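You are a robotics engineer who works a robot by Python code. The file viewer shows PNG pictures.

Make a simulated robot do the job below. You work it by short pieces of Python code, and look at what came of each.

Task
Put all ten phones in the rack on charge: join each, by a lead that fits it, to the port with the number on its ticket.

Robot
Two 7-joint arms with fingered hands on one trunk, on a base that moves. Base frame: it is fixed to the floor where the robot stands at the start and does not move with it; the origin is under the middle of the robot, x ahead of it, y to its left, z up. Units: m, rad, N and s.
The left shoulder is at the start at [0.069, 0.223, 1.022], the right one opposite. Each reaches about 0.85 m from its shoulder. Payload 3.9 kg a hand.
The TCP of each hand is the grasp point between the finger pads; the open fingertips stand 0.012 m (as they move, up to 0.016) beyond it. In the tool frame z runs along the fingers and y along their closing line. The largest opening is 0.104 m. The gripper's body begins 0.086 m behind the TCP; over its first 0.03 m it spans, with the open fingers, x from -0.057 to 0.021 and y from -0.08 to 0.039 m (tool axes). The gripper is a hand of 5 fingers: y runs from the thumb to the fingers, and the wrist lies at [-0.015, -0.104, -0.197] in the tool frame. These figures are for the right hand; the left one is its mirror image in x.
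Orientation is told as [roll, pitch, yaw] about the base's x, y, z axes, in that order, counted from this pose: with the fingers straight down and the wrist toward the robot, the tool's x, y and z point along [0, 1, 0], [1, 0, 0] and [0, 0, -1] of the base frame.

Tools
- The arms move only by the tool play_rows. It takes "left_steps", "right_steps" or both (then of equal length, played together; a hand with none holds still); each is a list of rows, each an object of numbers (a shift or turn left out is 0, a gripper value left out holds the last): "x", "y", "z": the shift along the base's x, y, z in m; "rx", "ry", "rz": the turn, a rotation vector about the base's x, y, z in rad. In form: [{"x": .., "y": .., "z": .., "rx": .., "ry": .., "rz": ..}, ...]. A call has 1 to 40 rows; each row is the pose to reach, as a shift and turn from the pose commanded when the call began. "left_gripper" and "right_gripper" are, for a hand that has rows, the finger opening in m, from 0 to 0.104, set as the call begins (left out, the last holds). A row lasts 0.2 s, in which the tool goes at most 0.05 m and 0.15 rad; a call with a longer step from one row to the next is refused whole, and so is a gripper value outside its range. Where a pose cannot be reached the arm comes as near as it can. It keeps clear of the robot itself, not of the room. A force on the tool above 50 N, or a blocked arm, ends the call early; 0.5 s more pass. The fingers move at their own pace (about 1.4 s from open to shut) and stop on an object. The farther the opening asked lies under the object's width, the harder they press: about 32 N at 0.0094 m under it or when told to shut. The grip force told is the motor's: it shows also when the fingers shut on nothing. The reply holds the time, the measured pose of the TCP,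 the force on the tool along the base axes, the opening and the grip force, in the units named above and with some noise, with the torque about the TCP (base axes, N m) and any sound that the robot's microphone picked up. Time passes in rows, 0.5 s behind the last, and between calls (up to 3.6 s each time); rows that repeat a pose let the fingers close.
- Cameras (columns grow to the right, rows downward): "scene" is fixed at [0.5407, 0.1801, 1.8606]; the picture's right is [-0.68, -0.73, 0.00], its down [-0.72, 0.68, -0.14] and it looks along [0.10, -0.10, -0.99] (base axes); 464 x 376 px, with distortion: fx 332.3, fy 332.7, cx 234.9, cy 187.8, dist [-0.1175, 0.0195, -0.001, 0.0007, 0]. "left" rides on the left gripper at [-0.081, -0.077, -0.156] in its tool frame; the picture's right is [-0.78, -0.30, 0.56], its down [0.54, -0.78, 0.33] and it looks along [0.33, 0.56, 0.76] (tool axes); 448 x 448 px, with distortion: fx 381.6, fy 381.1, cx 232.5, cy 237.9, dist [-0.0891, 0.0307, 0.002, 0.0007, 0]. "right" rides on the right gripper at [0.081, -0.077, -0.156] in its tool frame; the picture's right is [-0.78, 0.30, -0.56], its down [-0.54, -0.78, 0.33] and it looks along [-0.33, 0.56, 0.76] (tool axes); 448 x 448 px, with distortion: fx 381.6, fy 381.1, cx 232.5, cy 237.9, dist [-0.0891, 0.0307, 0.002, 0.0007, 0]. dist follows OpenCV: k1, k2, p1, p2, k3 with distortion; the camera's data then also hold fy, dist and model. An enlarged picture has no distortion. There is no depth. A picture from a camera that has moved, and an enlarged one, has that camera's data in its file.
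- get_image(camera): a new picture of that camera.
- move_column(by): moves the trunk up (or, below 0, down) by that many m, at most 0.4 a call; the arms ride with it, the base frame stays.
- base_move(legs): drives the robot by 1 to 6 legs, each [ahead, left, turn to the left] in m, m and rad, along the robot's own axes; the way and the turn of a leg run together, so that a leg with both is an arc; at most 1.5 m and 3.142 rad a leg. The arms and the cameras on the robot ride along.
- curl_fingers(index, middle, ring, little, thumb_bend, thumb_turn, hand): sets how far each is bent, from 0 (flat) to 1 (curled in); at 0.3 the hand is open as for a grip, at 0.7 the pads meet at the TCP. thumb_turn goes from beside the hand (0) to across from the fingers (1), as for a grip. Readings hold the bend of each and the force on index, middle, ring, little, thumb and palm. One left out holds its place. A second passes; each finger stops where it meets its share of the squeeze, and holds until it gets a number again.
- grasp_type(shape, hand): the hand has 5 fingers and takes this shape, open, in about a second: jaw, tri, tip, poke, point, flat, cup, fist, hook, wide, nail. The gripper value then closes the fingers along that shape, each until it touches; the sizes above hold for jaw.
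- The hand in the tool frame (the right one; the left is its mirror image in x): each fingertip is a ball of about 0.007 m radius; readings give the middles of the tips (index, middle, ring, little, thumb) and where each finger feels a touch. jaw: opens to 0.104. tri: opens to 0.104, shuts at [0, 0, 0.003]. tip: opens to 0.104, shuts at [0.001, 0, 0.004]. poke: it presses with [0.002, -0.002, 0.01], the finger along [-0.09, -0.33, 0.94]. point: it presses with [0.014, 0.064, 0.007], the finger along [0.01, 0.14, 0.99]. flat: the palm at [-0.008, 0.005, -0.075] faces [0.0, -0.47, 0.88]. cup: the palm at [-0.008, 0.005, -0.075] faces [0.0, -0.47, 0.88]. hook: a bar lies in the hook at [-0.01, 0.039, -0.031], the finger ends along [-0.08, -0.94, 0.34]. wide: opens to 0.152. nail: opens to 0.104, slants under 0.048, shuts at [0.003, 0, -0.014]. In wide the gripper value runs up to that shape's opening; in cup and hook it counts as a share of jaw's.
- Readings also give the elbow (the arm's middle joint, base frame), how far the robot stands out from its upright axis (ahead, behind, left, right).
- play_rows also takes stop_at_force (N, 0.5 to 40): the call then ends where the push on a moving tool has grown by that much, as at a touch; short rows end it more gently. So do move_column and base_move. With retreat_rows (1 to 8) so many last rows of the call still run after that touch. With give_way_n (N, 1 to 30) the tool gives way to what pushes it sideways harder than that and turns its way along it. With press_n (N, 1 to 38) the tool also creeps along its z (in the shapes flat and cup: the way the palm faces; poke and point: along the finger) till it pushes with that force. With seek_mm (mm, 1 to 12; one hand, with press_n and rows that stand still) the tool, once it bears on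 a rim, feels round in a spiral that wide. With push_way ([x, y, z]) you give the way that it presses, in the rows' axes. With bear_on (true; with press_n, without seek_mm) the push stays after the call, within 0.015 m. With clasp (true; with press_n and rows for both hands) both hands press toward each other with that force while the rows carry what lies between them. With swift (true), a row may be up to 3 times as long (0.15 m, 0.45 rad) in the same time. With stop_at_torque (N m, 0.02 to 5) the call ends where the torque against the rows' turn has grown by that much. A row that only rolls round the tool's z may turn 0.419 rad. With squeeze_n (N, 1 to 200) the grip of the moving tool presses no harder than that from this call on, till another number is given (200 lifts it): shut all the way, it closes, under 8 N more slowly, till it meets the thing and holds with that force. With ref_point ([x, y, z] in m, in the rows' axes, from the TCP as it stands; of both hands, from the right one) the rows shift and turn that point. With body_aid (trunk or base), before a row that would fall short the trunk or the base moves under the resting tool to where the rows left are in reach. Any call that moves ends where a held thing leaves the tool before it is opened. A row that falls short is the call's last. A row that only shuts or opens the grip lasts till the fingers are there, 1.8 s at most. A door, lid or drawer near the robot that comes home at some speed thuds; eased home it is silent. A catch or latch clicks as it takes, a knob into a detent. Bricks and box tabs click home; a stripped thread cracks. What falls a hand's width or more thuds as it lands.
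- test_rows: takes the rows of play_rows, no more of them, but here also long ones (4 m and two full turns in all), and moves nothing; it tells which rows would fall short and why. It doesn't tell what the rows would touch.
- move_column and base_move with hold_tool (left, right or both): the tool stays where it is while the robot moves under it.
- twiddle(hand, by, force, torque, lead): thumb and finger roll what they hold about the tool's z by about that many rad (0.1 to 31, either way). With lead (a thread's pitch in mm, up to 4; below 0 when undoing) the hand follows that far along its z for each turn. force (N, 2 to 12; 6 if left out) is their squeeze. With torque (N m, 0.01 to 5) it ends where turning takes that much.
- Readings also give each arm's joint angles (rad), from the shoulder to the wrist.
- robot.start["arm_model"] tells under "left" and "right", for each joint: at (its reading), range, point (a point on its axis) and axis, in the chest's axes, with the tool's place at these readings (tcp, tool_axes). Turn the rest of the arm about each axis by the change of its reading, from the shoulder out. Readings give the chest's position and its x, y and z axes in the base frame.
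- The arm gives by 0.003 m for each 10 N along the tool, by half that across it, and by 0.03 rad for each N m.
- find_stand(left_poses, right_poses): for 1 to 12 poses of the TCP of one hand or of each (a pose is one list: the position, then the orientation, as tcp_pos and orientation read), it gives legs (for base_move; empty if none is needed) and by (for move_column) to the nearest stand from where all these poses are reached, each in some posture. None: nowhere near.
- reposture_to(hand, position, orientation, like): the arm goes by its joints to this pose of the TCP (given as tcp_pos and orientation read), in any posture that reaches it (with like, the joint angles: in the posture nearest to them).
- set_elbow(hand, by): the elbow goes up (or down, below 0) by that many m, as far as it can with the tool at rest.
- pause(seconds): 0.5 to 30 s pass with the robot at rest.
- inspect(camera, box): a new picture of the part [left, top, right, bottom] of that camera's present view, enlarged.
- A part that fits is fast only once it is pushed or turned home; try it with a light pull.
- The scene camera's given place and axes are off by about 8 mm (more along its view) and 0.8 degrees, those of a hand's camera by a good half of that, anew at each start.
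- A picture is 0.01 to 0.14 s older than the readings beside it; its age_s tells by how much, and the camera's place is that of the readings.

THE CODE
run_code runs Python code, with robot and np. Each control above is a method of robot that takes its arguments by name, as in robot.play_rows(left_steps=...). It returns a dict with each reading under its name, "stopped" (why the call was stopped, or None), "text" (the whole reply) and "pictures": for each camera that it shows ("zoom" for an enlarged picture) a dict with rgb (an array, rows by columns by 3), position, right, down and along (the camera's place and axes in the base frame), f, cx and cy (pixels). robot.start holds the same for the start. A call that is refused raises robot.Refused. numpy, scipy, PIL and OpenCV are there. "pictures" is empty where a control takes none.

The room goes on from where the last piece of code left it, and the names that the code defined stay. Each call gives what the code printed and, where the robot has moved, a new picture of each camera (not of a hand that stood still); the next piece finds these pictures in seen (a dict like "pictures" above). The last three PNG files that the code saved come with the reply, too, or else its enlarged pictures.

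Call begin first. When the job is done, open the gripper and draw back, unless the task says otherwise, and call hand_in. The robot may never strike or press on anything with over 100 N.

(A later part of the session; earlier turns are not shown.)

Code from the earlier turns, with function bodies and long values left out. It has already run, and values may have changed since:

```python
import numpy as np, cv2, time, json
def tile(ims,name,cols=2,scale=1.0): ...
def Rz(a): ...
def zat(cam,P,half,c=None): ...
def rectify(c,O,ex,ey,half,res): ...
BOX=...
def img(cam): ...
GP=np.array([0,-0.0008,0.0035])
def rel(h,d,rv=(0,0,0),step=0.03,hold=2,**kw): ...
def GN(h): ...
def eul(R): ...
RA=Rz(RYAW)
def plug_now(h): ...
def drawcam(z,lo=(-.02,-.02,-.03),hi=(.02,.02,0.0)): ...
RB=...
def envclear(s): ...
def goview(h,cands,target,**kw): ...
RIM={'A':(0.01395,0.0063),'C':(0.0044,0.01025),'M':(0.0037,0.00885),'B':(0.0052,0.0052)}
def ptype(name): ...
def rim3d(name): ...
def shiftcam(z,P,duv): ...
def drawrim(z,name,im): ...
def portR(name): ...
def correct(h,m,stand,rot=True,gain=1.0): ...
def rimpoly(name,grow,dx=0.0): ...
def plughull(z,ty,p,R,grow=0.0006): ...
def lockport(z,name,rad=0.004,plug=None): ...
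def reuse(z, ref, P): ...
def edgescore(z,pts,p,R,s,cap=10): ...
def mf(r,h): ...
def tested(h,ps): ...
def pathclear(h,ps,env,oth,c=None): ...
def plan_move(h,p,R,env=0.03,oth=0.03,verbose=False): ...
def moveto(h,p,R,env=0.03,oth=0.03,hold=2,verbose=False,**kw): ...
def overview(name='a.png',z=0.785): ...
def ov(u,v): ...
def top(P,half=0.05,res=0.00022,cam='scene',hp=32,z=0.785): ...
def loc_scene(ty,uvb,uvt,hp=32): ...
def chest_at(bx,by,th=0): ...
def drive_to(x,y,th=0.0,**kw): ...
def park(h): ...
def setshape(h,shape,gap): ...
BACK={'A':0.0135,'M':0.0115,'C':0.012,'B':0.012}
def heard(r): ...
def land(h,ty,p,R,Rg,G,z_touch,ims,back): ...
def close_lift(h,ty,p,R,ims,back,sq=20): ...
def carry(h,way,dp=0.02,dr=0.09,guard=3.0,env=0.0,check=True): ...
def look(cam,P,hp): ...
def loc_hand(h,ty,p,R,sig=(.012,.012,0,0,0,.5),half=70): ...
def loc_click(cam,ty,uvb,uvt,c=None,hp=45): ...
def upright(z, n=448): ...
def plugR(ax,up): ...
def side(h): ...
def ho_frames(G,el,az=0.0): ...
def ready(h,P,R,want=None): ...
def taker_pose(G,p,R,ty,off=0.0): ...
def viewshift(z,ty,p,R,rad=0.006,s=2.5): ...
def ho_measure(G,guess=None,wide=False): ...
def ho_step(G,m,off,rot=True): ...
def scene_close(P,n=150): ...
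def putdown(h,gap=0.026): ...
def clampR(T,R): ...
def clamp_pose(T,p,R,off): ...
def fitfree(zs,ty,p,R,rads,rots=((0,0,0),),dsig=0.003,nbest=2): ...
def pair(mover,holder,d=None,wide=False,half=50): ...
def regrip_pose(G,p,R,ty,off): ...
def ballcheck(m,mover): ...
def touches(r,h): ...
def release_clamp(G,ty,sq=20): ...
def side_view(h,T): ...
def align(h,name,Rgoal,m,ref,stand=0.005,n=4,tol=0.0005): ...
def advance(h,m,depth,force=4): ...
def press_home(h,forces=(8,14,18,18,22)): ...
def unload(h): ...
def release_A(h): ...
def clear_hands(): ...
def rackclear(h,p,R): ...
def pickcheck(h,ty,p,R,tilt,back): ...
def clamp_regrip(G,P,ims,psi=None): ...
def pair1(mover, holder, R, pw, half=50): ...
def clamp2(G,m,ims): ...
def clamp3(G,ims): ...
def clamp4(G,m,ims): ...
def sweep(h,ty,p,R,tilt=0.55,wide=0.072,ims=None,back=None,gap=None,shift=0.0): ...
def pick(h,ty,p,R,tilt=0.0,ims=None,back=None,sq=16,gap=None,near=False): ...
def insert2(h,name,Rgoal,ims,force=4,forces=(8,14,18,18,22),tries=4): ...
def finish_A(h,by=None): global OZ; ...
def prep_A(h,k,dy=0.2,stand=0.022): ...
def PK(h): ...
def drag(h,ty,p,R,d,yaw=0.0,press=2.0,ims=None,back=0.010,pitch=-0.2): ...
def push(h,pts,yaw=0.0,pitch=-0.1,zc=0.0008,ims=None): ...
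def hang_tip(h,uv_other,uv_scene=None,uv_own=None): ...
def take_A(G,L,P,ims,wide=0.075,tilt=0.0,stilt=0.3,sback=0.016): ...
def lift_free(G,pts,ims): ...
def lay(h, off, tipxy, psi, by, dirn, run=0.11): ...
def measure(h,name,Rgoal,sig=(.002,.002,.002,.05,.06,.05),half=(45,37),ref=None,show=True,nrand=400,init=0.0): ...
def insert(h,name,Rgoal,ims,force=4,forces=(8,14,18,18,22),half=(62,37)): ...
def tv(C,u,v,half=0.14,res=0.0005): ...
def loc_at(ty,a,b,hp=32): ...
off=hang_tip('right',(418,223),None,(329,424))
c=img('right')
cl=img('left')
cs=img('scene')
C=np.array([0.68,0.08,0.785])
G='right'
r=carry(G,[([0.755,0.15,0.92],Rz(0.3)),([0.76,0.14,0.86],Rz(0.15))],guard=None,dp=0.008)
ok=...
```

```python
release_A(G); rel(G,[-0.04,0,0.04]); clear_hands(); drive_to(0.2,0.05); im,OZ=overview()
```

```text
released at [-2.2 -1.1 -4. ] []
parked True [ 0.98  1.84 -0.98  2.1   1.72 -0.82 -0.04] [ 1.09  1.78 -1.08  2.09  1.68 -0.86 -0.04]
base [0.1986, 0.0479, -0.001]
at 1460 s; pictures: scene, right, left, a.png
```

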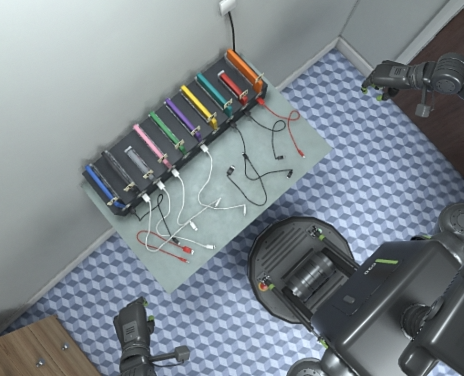

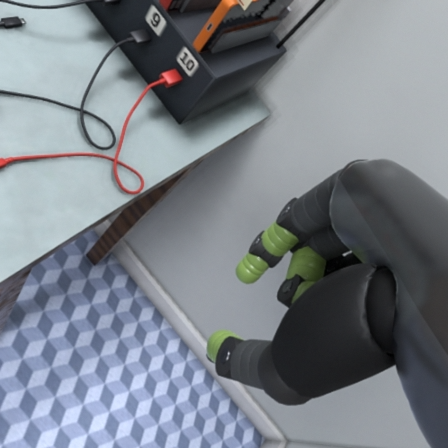

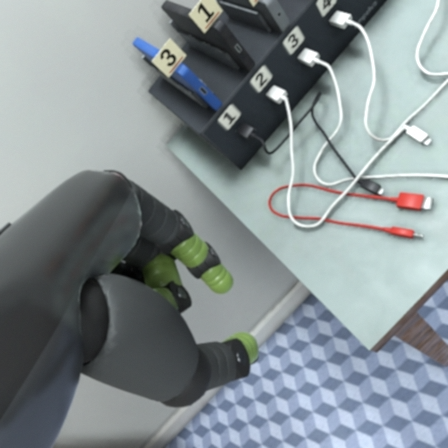

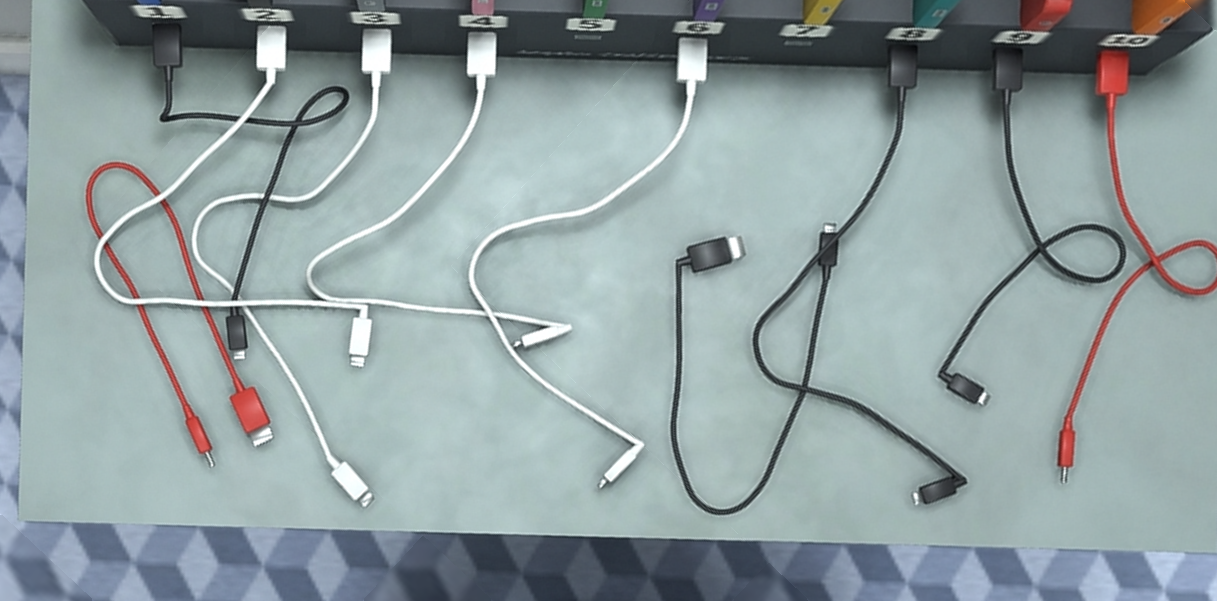

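```python
LK=loc_scene('A',(690,260),(744,246)); G='left'
drive_to(0.2,-0.02)
ims=[LK[2]]
ok=take_A(G,LK,[0.68,0.03,0.92],ims,wide=None); print(ok); tile(ims,'a.png',4,0.75)
```

```text
A [0.7055 0.0405 0.7845] psi -69 fit 0.52
base [0.1986, -0.0227, -0.002]
  land: fit 0.24 corr [ 3.  -1.2] dyaw -0.1 height 12.9
landing failed
pick failed
False
at 1470 s; pictures: scene, right, left, a.png
```

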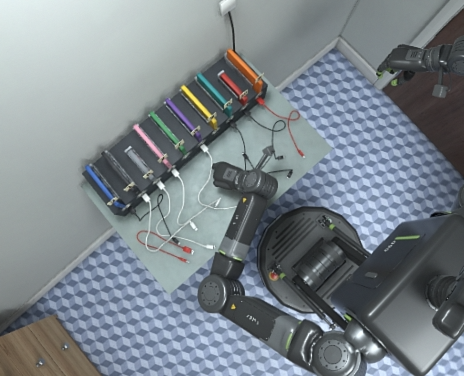

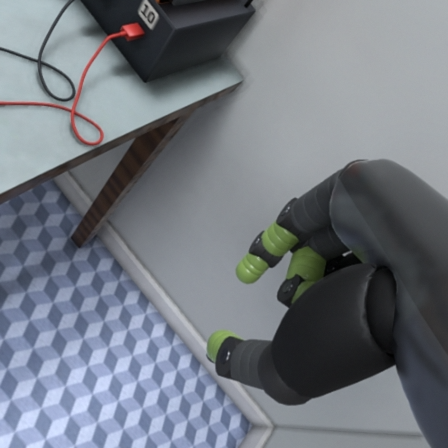

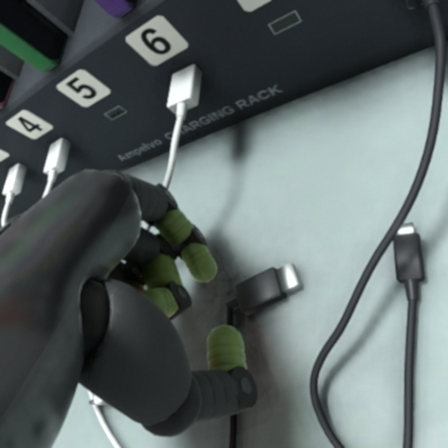

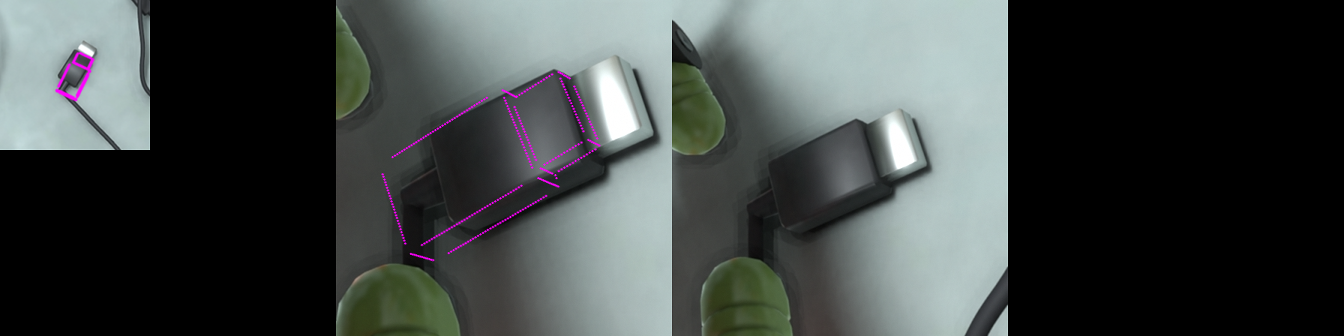

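```python
LK=loc_click('left','A',(259,289),(297,275))
ims=[LK[2]]
o=pick(G,'A',LK[0],LK[1],ims=ims,near=True); print(o)
ok=o and clamp_regrip(G,[0.68,0.03,0.92],ims); print(ok); tile(ims,'a.png',4,0.75)
```

```text
A [0.7085 0.0316 0.7845] psi -75 fit 0.55
  land: fit 0.50 corr [ 1.4 -2.4] dyaw 0.5 height 15.6
  touch at -2.6 mm True
  gap 0.0119 -> 0.0105 grip 15.7 [14.0, 0.0, 0.0, 0.0, 14.0, 0.0]
  in hand [-2.  -0.9  0.1] [-1.6  0.1 -1.5] fit 0.44
True
carry err 0.0000 m 0.39 env 0.017 arm 0.148 body 0.175 oth 0.342 n 8 q [ 1.15  0.52 -1.27  1.96  0.56 -1.6   1.29]
  F [-0.1 -0.5  0.3] gap 0.0104 grip 16.0 [ 1.045  0.487 -1.147  1.97   0.497 -1.667  1.204] []
  fit 0.52 views differ [-0.6  0.2 -0.1] rot [0.2 1.4 1.3] right tips in plug frame [33.7 -0.5  2.6]
  own view 0.46 right tips [-6.8 -1.1 -0.6]
  clamp 8.3 0.0042 (array([0.0008, 0.0025, 0.0035]), array([ 0.0001, -0.0041,  0.0024])) [ 0.1  0.2 -0.2]
  fit 0.39 views differ [ 0.9 -2.  -0.8] rot [ 1.2 -0.7 -0.3] left tips in plug frame [-21.3   2.4  20.8]
  fit 0.48 views differ [-0.2 -0.5 -2.1] rot [ 1.6  3.2 -2.8] left tips in plug frame [-17.5  -0.3  -0.6]
  regrip 10.2 0.0089 (array([0.0001, 0.0082, 0.0044]), array([-0.0013, -0.0078,  0.0031])) [ 0.3 -0.1 -0. ]
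  grip 19.8 0.0082 [[-0.0013, 0.0072, 0.0044], None, None, None, [-0.0011, -0.0087, 0.0038]]
  fit 0.57 views differ [-0.5 -0.1  0.3] rot [ 1.8  0.2 -2.2] right tips in plug frame [46.8  4.1 -0.4]
  in hand [-1.2 -0.8  0.7] [ 1.8  0.2 -2.2]
True
at 1519 s; pictures: scene, right, left, a.png
```

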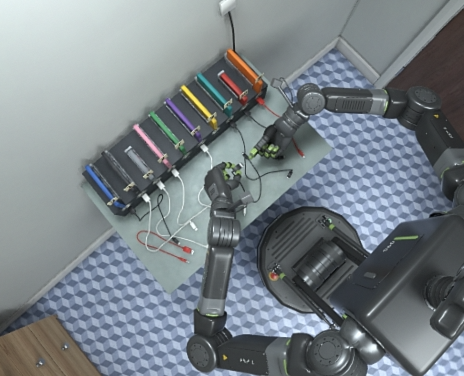

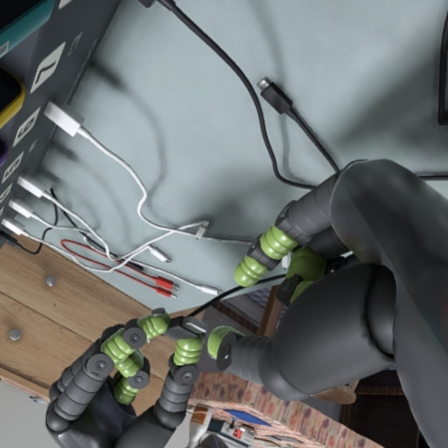

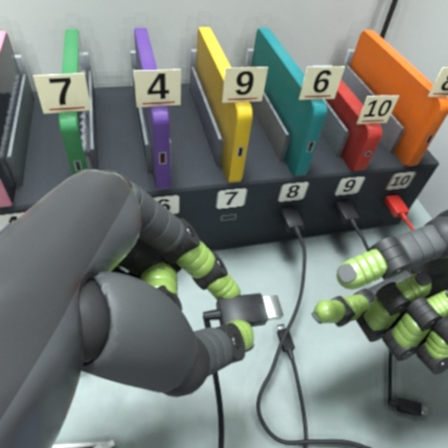

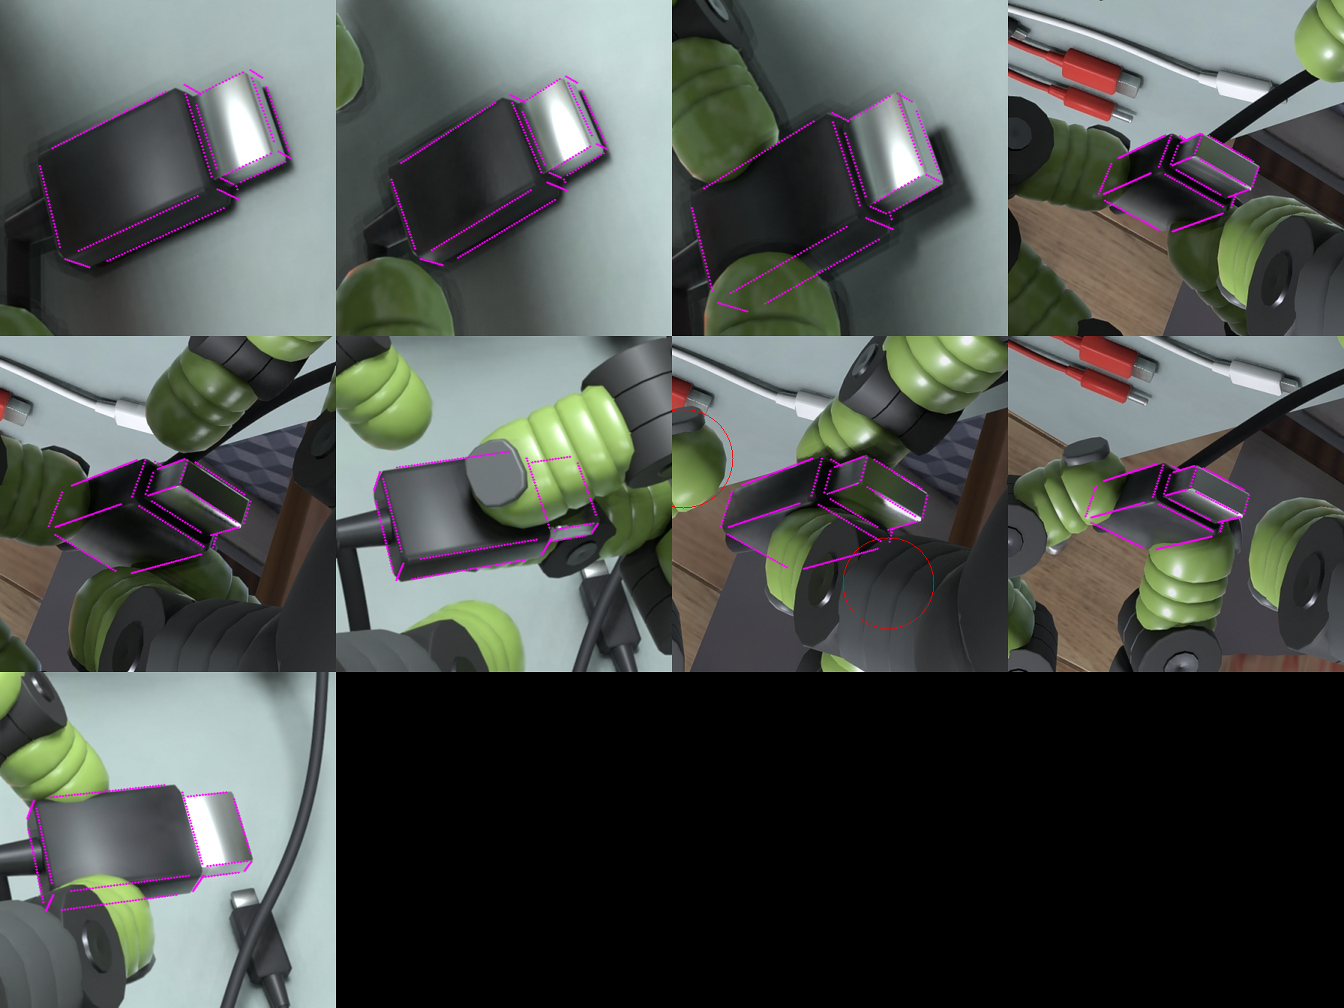

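```python
ims=[]; ok=lift_free(G,[[0.60,0.04,1.0],[0.60,0.02,1.10],[0.65,0.02,1.17]],ims); print(ok)
```

```text
carry err 0.0002 m 0.13 env 0.100 arm 0.193 body 0.137 oth 0.243 n 17 q [ 1.3   0.74 -0.73  2.11  1.21 -1.4   1.58]
  F [-0.2  0.1 -0.3] gap 0.008 grip 19.7 [ 1.232  0.658 -0.613  2.105  1.173 -1.506  1.538] []
True
at 1539 s; pictures: scene, right, left
```

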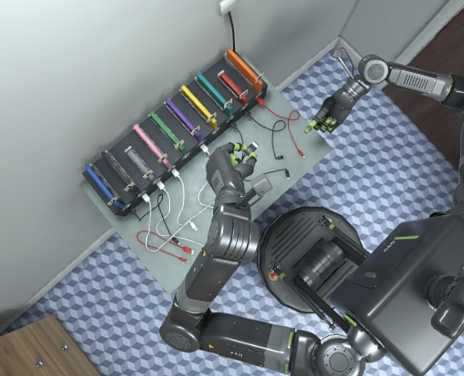

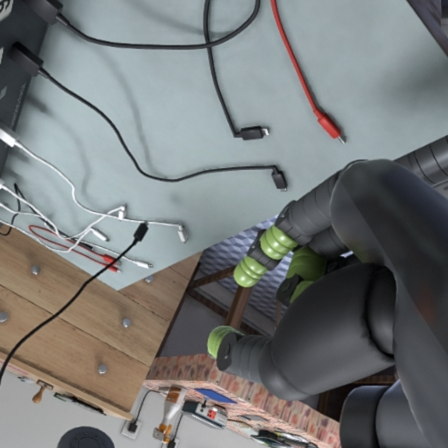

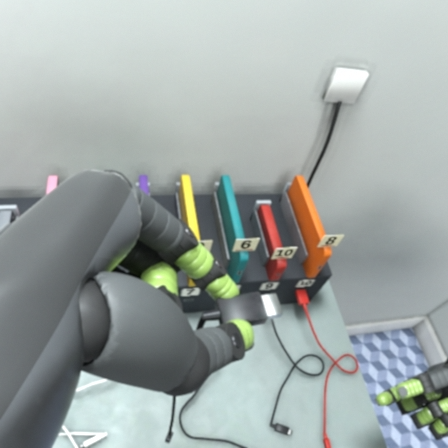

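```python
off=hang_tip('left',(146,221),None,(167,441))
ok=lay(G,off,[0.595,0.045],-0.6,-0.16,[1,-0.05],run=0.14); print(ok)
if ok:
    r=carry(G,[([0.755,0.03,0.90],Rz(-0.3))],guard=None,dp=0.008)
    ok=r is not None and prep_A(G,7); print(ok)
if ok:
    ims=[]; ok=insert(G,'A7',RA,ims); print(ok); tile(ims,'a.png',2 if len(ims)<5 else 3,0.8)
```

```text
tip [0.6378 0.0565 0.8275] [0.0013, 0.0013] offset [-0.0359 -0.0154 -0.3448]
carry err 0.0002 m 0.15 env 0.249 arm 0.265 body 0.106 oth 0.307 n 11 q [ 2.01  1.02 -1.48  2.37  1.07 -1.72  2.6 ]
  F [-0.5  0.3 -0.3] gap 0.008 grip 20.3 [ 1.616  0.949 -1.023  2.368  0.97  -1.939  2.463] []
base [0.1447, -0.1634, -0.003]
carry err 0.0000 m 0.11 env 0.291 arm 0.422 body 0.108 oth 0.388 n 3 q [ 1.91  1.05 -1.47  2.41  1.   -1.71  2.61]
  F [ 0.2 -0.1 -0.1] gap 0.008 grip 19.6 [ 1.595  0.991 -1.11   2.4    0.916 -1.869  2.503] []
carry err 0.0002 m 0.13 env 0.092 arm 0.251 body 0.117 oth 0.340 n 32 q [ 1.08  0.78 -1.05  1.96  0.38 -1.51  2.31]
  F [0.  0.2 0.1] gap 0.008 grip 20.1 [ 1.33   0.843 -1.354  1.981  0.476 -1.459  2.489] []
True
carry err 0.0000 m 0.36 env 0.079 arm 0.163 body 0.182 oth 0.258 n 13 q [ 0.75  0.46 -0.85  1.74 -0.09 -1.65  2.35]
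  F [ 0.3  0.3 -0.2] gap 0.008 grip 20.1 [ 1.15   0.627 -1.414  1.752  0.253 -1.618  2.765] []
carry err 0.0001 m 0.36 env 0.050 arm 0.110 body 0.088 oth 0.179 n 8 q [ 0.67  0.03 -0.62  1.27 -0.55 -1.57  2.41]
  F [ 0.7 -0.6 -0.1] gap 0.008 grip 20.2 [ 0.885  0.223 -1.063  1.285 -0.136 -1.695  2.705] []
view right [ 0.709 -0.377  0.931] 2.5 (150, 170) err 0.0000 m 0.75 env 0.063 arm 0.183 body 0.202 oth 0.071 n 6 q [ 0.67  0.55 -0.84  1.44  2.   -0.66  1.8 ]
True
lock 0.96 0.81 fit 0.47 tip-port [-22.2   2.    0.9] ang [-2.8 -1.2  1.3]
lock 0.86 0.99 fit 0.37 tip-port [-4.8  0.8 -0.2] ang [-0.2 -0.4 -0. ]
  advance stopped in row 9 (le [ 0.1 -0.8  0.2] []
lock 0.28 0.99 fit 0.29 tip-port [2.  0.7 0.1] ang [-1.9 -4.8  0.3]
  press 8 [ -24.6 -119.2  832.6] [-5.7 -0.5  0.1] 0.008 []
  press 14 [ -21.2 -119.4  833.1] [-11.4   0.2   0.3] 0.0081 []
  press 18 [ -17.6 -120.   832.5] [-14.2  -0.6   0.9] 0.0082 ['heard: snap']
lock 0.13 0.96 fit 0.22 tip-port [10.4  2.6 -4.9] ang [ 1.1 -4.9  1.2]
True
at 1576 s; pictures: scene, right, left, a.png
```

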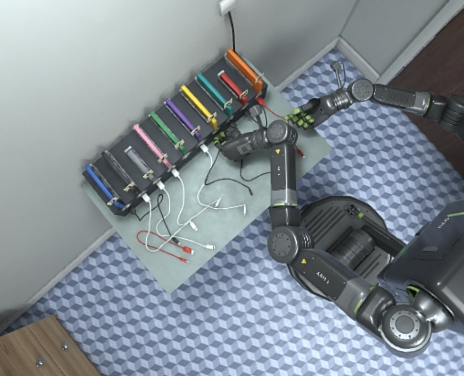

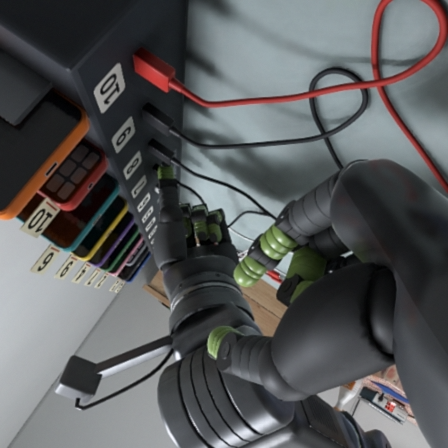

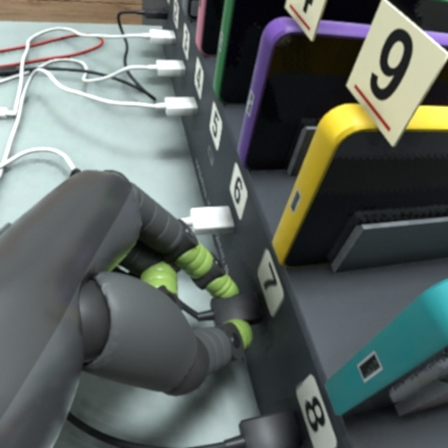

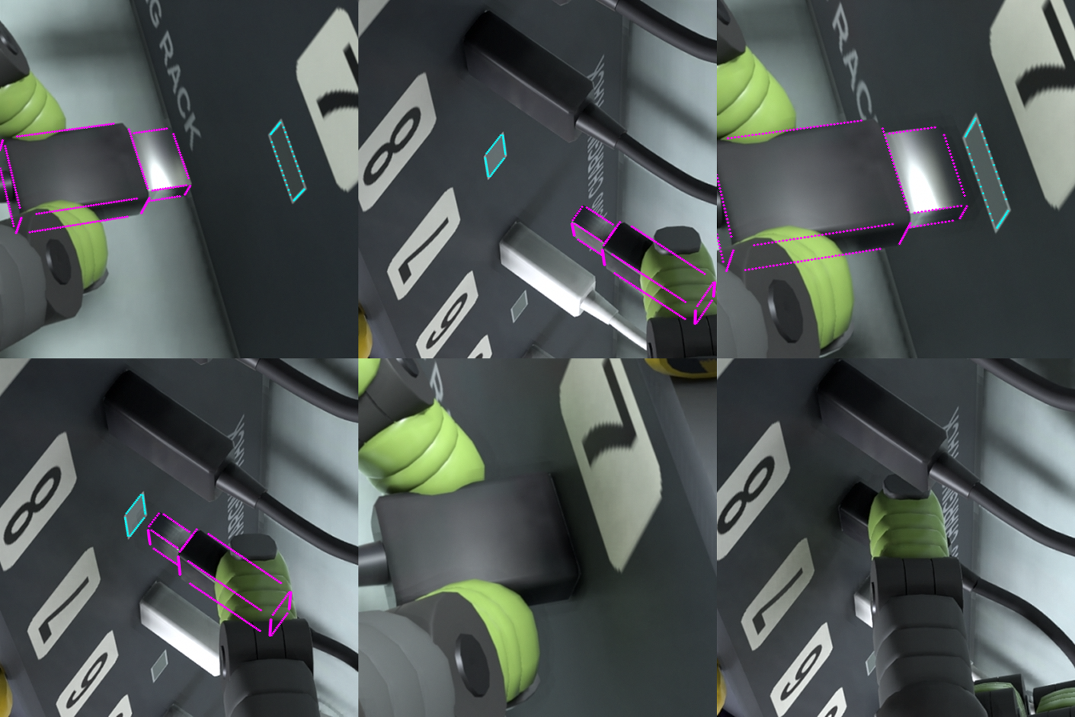

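```python
release_A(G); rel(G,[-0.04,0,0.04]); clear_hands(); drive_to(0.2,0.25); im,OZ=overview()
```

```text
released at [-1.9  0.2  0.2] []
parked True [ 0.93  1.83 -0.93  2.1   1.7  -0.83 -0.02] [ 0.83  1.84 -0.86  2.09  1.74 -0.79 -0.06]
base [0.196, 0.2546, 0.01]
at 1598 s; pictures: scene, right, left, a.png
```

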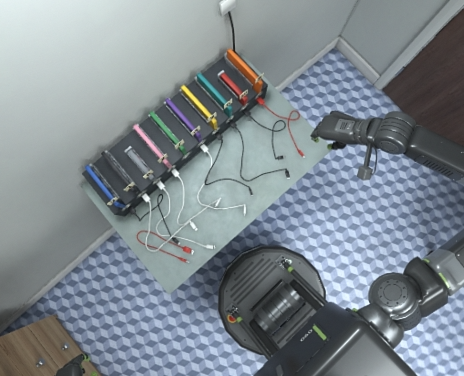

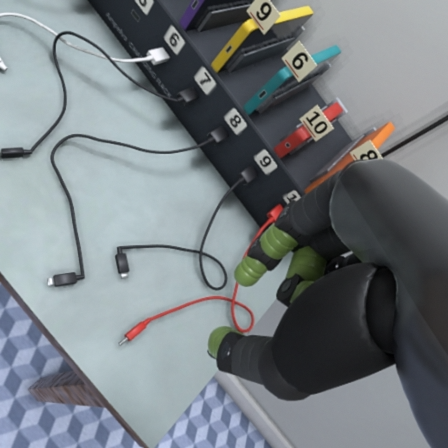

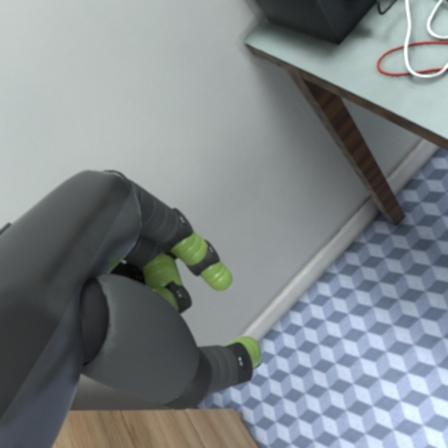

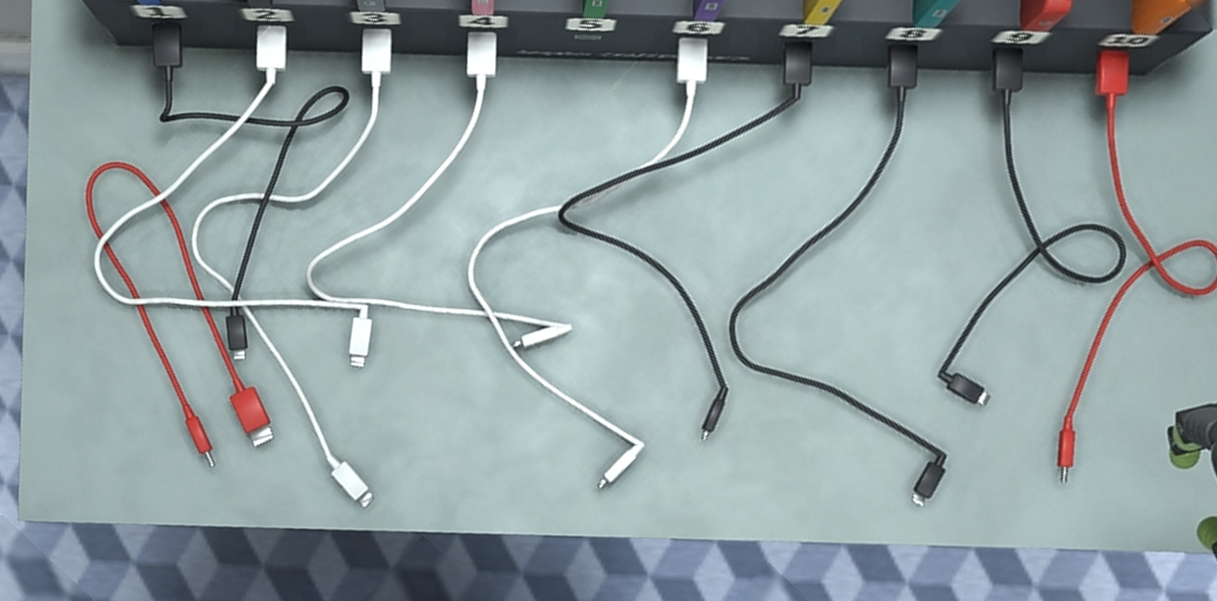

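```python
LR=loc_scene('A',(250,410),(263,443)); G='left'
drive_to(0.17,0.25)
ims=[LR[2]]
ok=take_A(G,LR,[0.63,0.31,0.92],ims,wide=0.06); print(ok); tile(ims,'a.png',4,0.75)
```

```text
A [0.6026 0.3151 0.7845] psi -156 fit 0.78
base [0.1687, 0.2506, 0.008]
  land: fit 0.51 corr [ 1.6 -1.1] dyaw 0.6 height 16.4
  touch at +0.6 mm True
  land: fit 0.51 corr [ 0.2 -1.2] dyaw 0.3 height 15.3
  touch at -2.4 mm True
  gap 0.0112 -> 0.0101 grip 15.6 [15.2, 0.1, 0.1, 0.1, 15.2, 0.0]
  in hand [-0.2  0.7 -0.5] [-0.2  1.7  1.2] fit 0.54
carry err 0.0000 m 0.39 env 0.019 arm 0.163 body 0.176 oth 0.359 n 15 q [ 1.02  0.55 -1.12  2.03  0.55 -1.62  1.17]
  F [ 0.1  0.4 -0.1] gap 0.01 grip 16.0 [ 0.937  0.494 -1.014  2.035  0.494 -1.684  1.096] []
  fit 0.53 views differ [0.  3.6 3.2] rot [-1.2 -1.8 -1.1] right tips in plug frame [34.3 -0.7 -0.8]
  own view 0.53 right tips [-7.3  1.1 -0.7]
  clamp 7.9 0.0034 (array([0.0004, 0.0029, 0.0044]), array([-0.0001, -0.0047,  0.0027])) [ 0.2 -0.1  0. ]
  fit 0.44 views differ [ 0.6 -1.3 -0.4] rot [ 1.3  2.6 -1.4] left tips in plug frame [-24.6   2.8  18. ]
  fit 0.50 views differ [ 0.1 -0.2  0.8] rot [-0.5 -0.3  0.2] left tips in plug frame [-16.8  -0.4  -0.6]
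  regrip 10.2 0.0109 (array([-0.0007,  0.0076,  0.004 ]), array([ 0.0001, -0.0089,  0.0029])) [ 0.3 -0.  -0. ]
  grip 19.8 0.009 [[-0.0009, 0.0082, 0.0045], None, None, None, [-0.0011, -0.0084, 0.0029]]
  fit 0.54 views differ [-3.5  2.9 -2. ] rot [ 1.8 -3.6 -2.2] right tips in plug frame [46.4  2.6 -1.3]
  in hand [-0.2 -1.3  1.4] [ 1.8 -3.6 -2.2]
True
at 1660 s; pictures: scene, right, left, a.png
```

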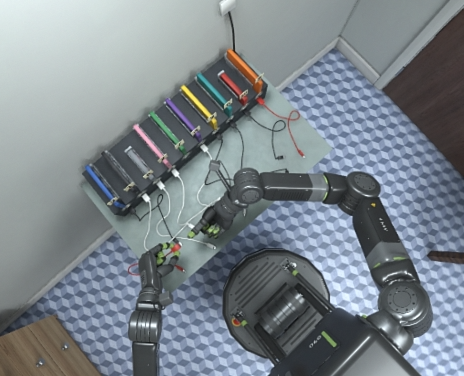

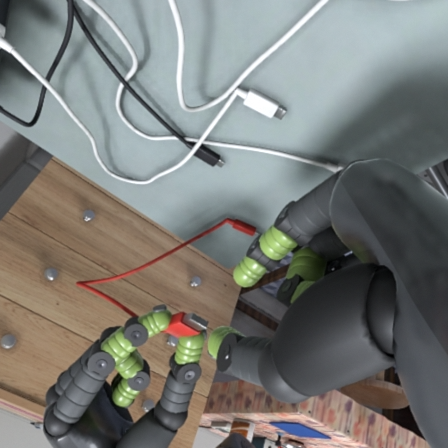

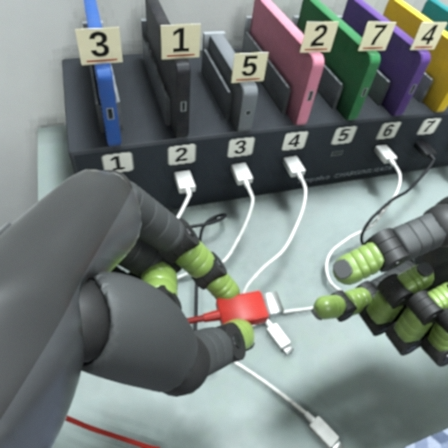

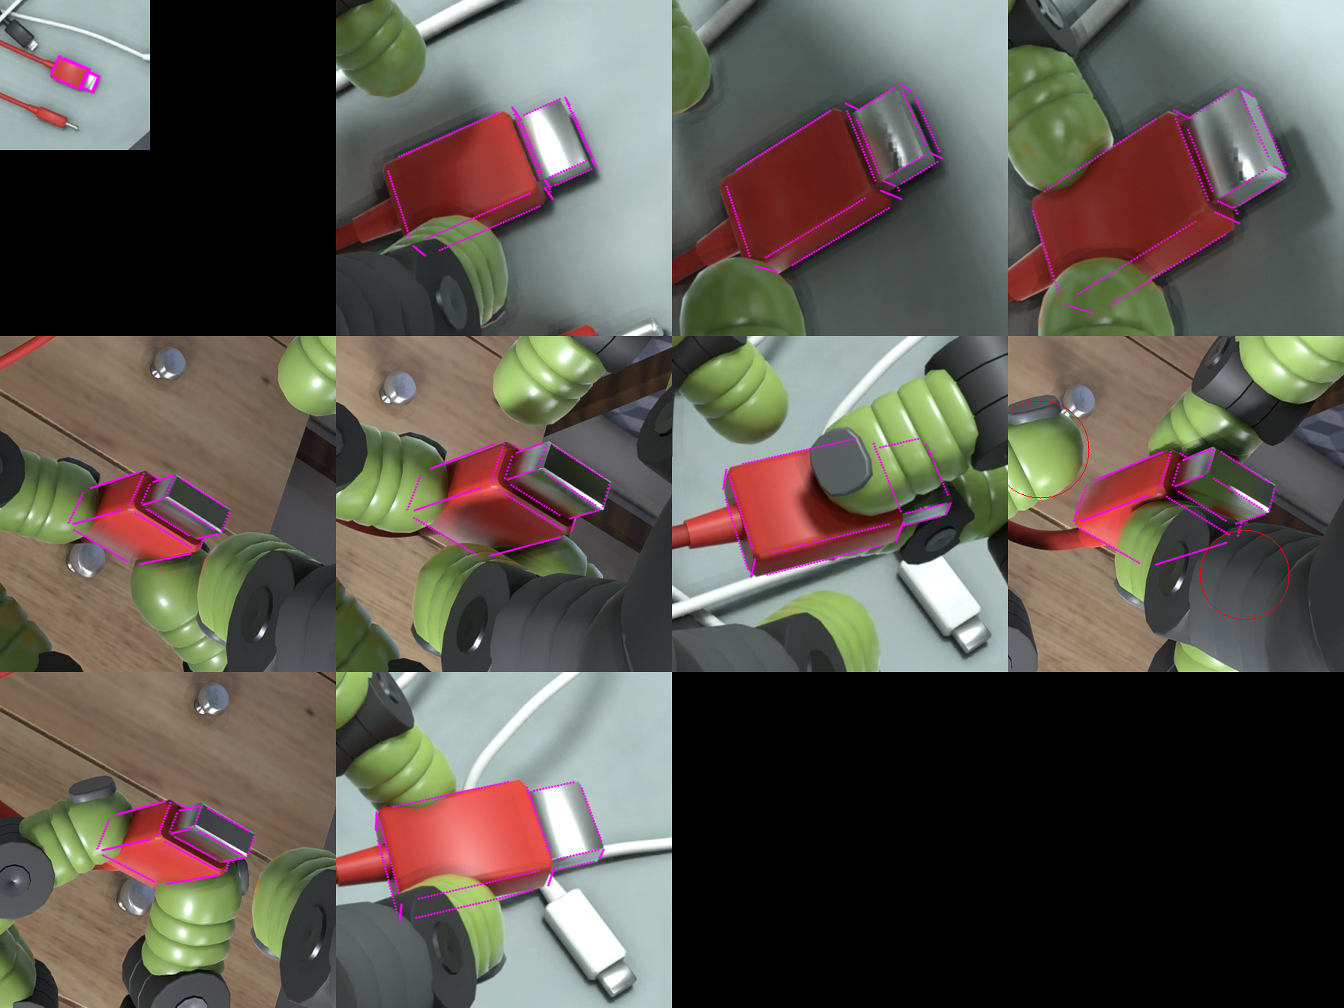

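```python
ims=[]; ok=lift_free(G,[[0.63,0.31,1.05],[0.65,0.28,1.17]],ims); print(ok)
```

```text
carry err 0.0000 m 0.37 env 0.140 arm 0.226 body 0.192 oth 0.241 n 14 q [ 1.37  0.6  -0.77  1.95  1.17 -1.48  1.41]
  F [-0.1  0.2 -0. ] gap 0.0083 grip 19.6 [ 1.258  0.476 -0.581  1.955  1.07  -1.644  1.335] []
True
at 1678 s; pictures: scene, right, left
```

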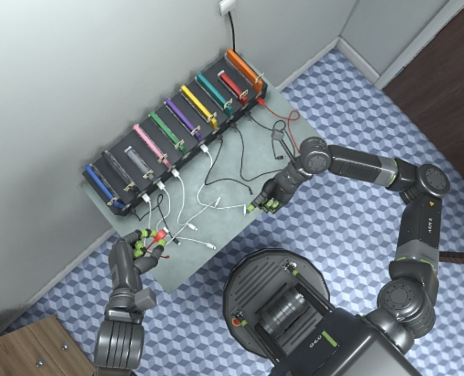

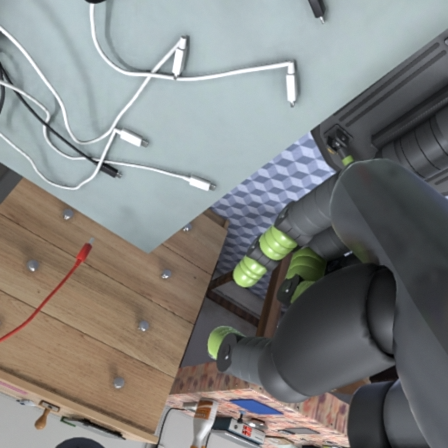

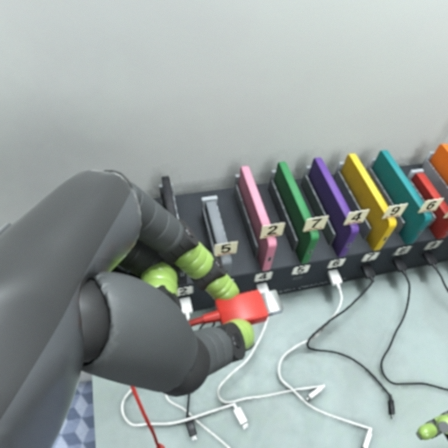

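```python
off=hang_tip('left',(93,239),(168,257),None)
p,R=plug_now('left'); Ptip=p+Rz(np.arctan2(R[1,0],R[0,0]))@off
tile([zat('right',Ptip,50),zat('scene',Ptip,32)],'a.png',2,1)
```

```text
tip [0.633  0.3691 0.848 ] [0.0001, 0.0001] offset [-0.0877 -0.0151 -0.3237]
at 1678 s; pictures: a.png
```

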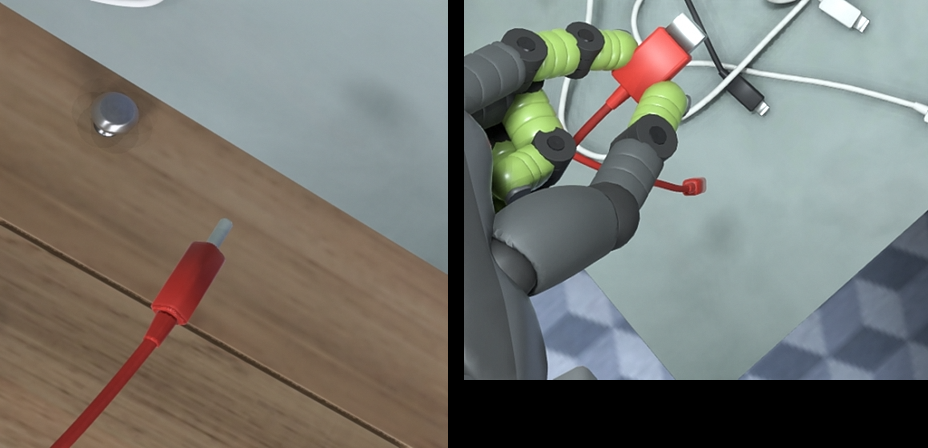

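```python
ok=lay(G,off,[0.595,0.20],-0.7,-0.04,[1,-0.15],run=0.13); print(ok)
if ok:
    r=carry(G,[([0.755,0.135,0.90],Rz(-0.3))],guard=None,dp=0.008)
    ok=r is not None and prep_A(G,5); print(ok)
if ok:
    ims=[]; ok=insert(G,'A5',RA,ims); print(ok); tile(ims,'a.png',2 if len(ims)<5 else 3,0.8)
```

```text
carry err 0.0000 m 0.34 env 0.257 arm 0.314 body 0.157 oth 0.293 n 10 q [ 1.84  0.98 -1.31  2.16  1.06 -1.66  2.22]
  F [ 0.1  0.2 -0.1] gap 0.0082 grip 19.7 [ 1.543  0.876 -0.956  2.155  0.941 -1.854  2.107] []
base [0.1413, -0.0427, 0.009]
carry err 0.0001 m 0.28 env 0.247 arm 0.393 body 0.160 oth 0.377 n 4 q [ 1.72  1.01 -1.35  2.22  0.94 -1.61  2.27]
  F [ 0.1  0.2 -0.1] gap 0.0082 grip 19.4 [ 1.417  0.93  -0.99   2.227  0.843 -1.772  2.15 ] []
carry err 0.0001 m 0.31 env 0.071 arm 0.276 body 0.166 oth 0.332 n 30 q [ 1.23  0.78 -1.19  1.89  0.53 -1.44  2.16]
  F [-0.1  0.3 -0.7] gap 0.0088 grip 20.2 [ 1.222  0.782 -1.168  1.906  0.522 -1.45   2.154] []
True
carry err 0.0001 m 0.31 env 0.078 arm 0.193 body 0.206 oth 0.237 n 13 q [ 0.97  0.49 -1.1   1.67  0.14 -1.7   2.41]
  F [ 0.1  0.2 -0. ] gap 0.0088 grip 20.4 [ 1.1    0.536 -1.283  1.684  0.251 -1.679  2.534] []
carry err 0.0001 m 0.30 env 0.049 arm 0.131 body 0.126 oth 0.185 n 7 q [ 0.81  0.1  -0.8   1.2  -0.29 -1.65  2.39]
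  F [ 0.2 -0.5  0.2] gap 0.0088 grip 19.6 [ 1.056  0.248 -1.278  1.196  0.162 -1.667  2.688] []
view right [ 0.713 -0.257  0.931] 2.5 (150, 170) err 0.0000 m 0.64 env 0.063 arm 0.110 body 0.175 oth 0.076 n 6 q [ 0.58  0.46 -0.64  1.41  1.82 -0.79  1.84]
True
lock 0.91 0.79 fit 0.54 tip-port [-20.7   3.6  -3. ] ang [-0.5  0.7  1.7]
lock 0.79 0.99 fit 0.43 tip-port [-5.1 -0.2  0.4] ang [-0.2 -0.1 -0.1]
  advance stopped in row 11 (l [-3.4  1.1  0.2] []
lock 0.23 0.99 fit 0.39 tip-port [ 1.5 -1.2  0.1] ang [ 1.7 -3.1 -2.3]
  press 8 [-24.    2.  832.7] [-5.7  0.9  0.3] 0.0082 []
  press 14 [-19.9   0.6 833.8] [-10.5   1.1   0.3] 0.0087 ['heard: snap']
lock 0.17 0.98 fit 0.33 tip-port [8.3 1.1 0.3] ang [-1.  -4.5  2. ]
True
at 1715 s; pictures: scene, right, left, a.png
```

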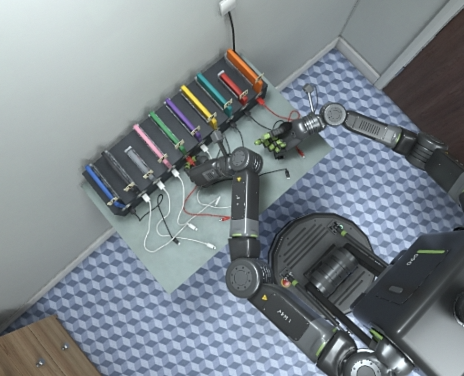

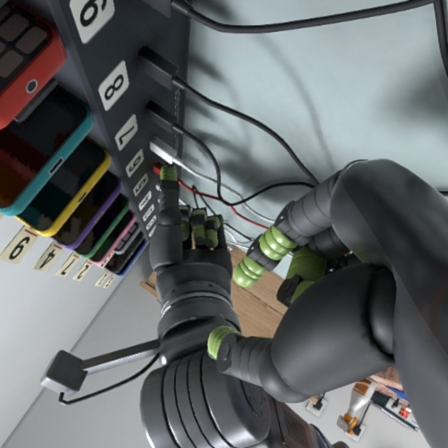

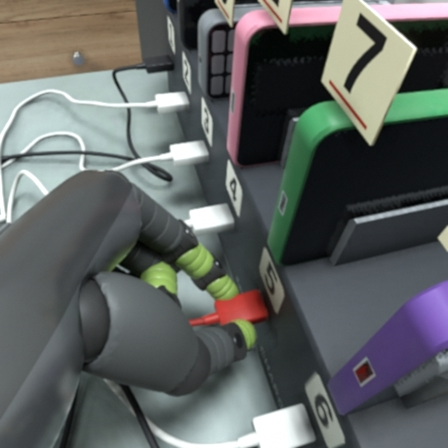

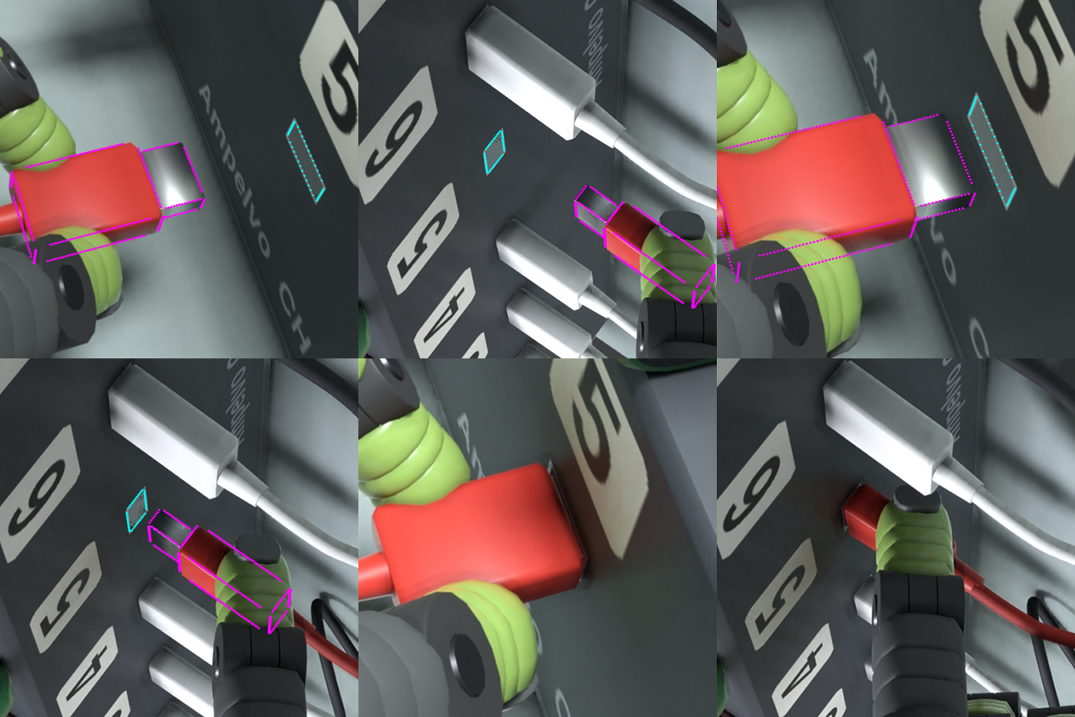

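```python
release_A(G); rel(G,[-0.04,0,0.04]); clear_hands(); drive_to(0.2,0.1); im,OZ=overview()
print(RB,BOX,RIM,GP,GN('left'),BACK)
```

```text
released at [ 0.  -1.4 -0.1] []
parked True [ 1.24  1.76 -1.18  2.08  1.66 -0.92 -0.02] [ 0.61  1.93 -0.73  2.09  1.82 -0.67 -0.1 ]
base [0.1969, 0.1029, 0.005]
{'rack': ([0, -0.34, 0.7805], [0.2, 0.28, 0.876]), 'phones': ([-0.004, -0.31, 0.876], [0.2, 0.25, 0.947]), 'tick': ([0.005, -0.32, 0.9], [0.03, 0.26, 0.973])} {'table': ([0.51, -0.25, 0.7], [1.0, 0.46, 0.7805]), 'wall': ([0.97, -2, 0], [1.2, 2, 2.5]), 'cab': ([0.0, 1.12, 0], [1.0, 1.6, 1.05]), 'wallR': ([-1, -1.5, 0], [1.2, -1.0, 2.5])} {'A': (0.01395, 0.0063), 'C': (0.0044, 0.01025), 'M': (0.0037, 0.00885), 'B': (0.0052, 0.0052)} [ 0.     -0.0008  0.0035] [-0.002  -0.0006 -0.0147] {'A': 0.0135, 'M': 0.0115, 'C': 0.012, 'B': 0.012}
at 1735 s; pictures: scene, right, left, a.png
```

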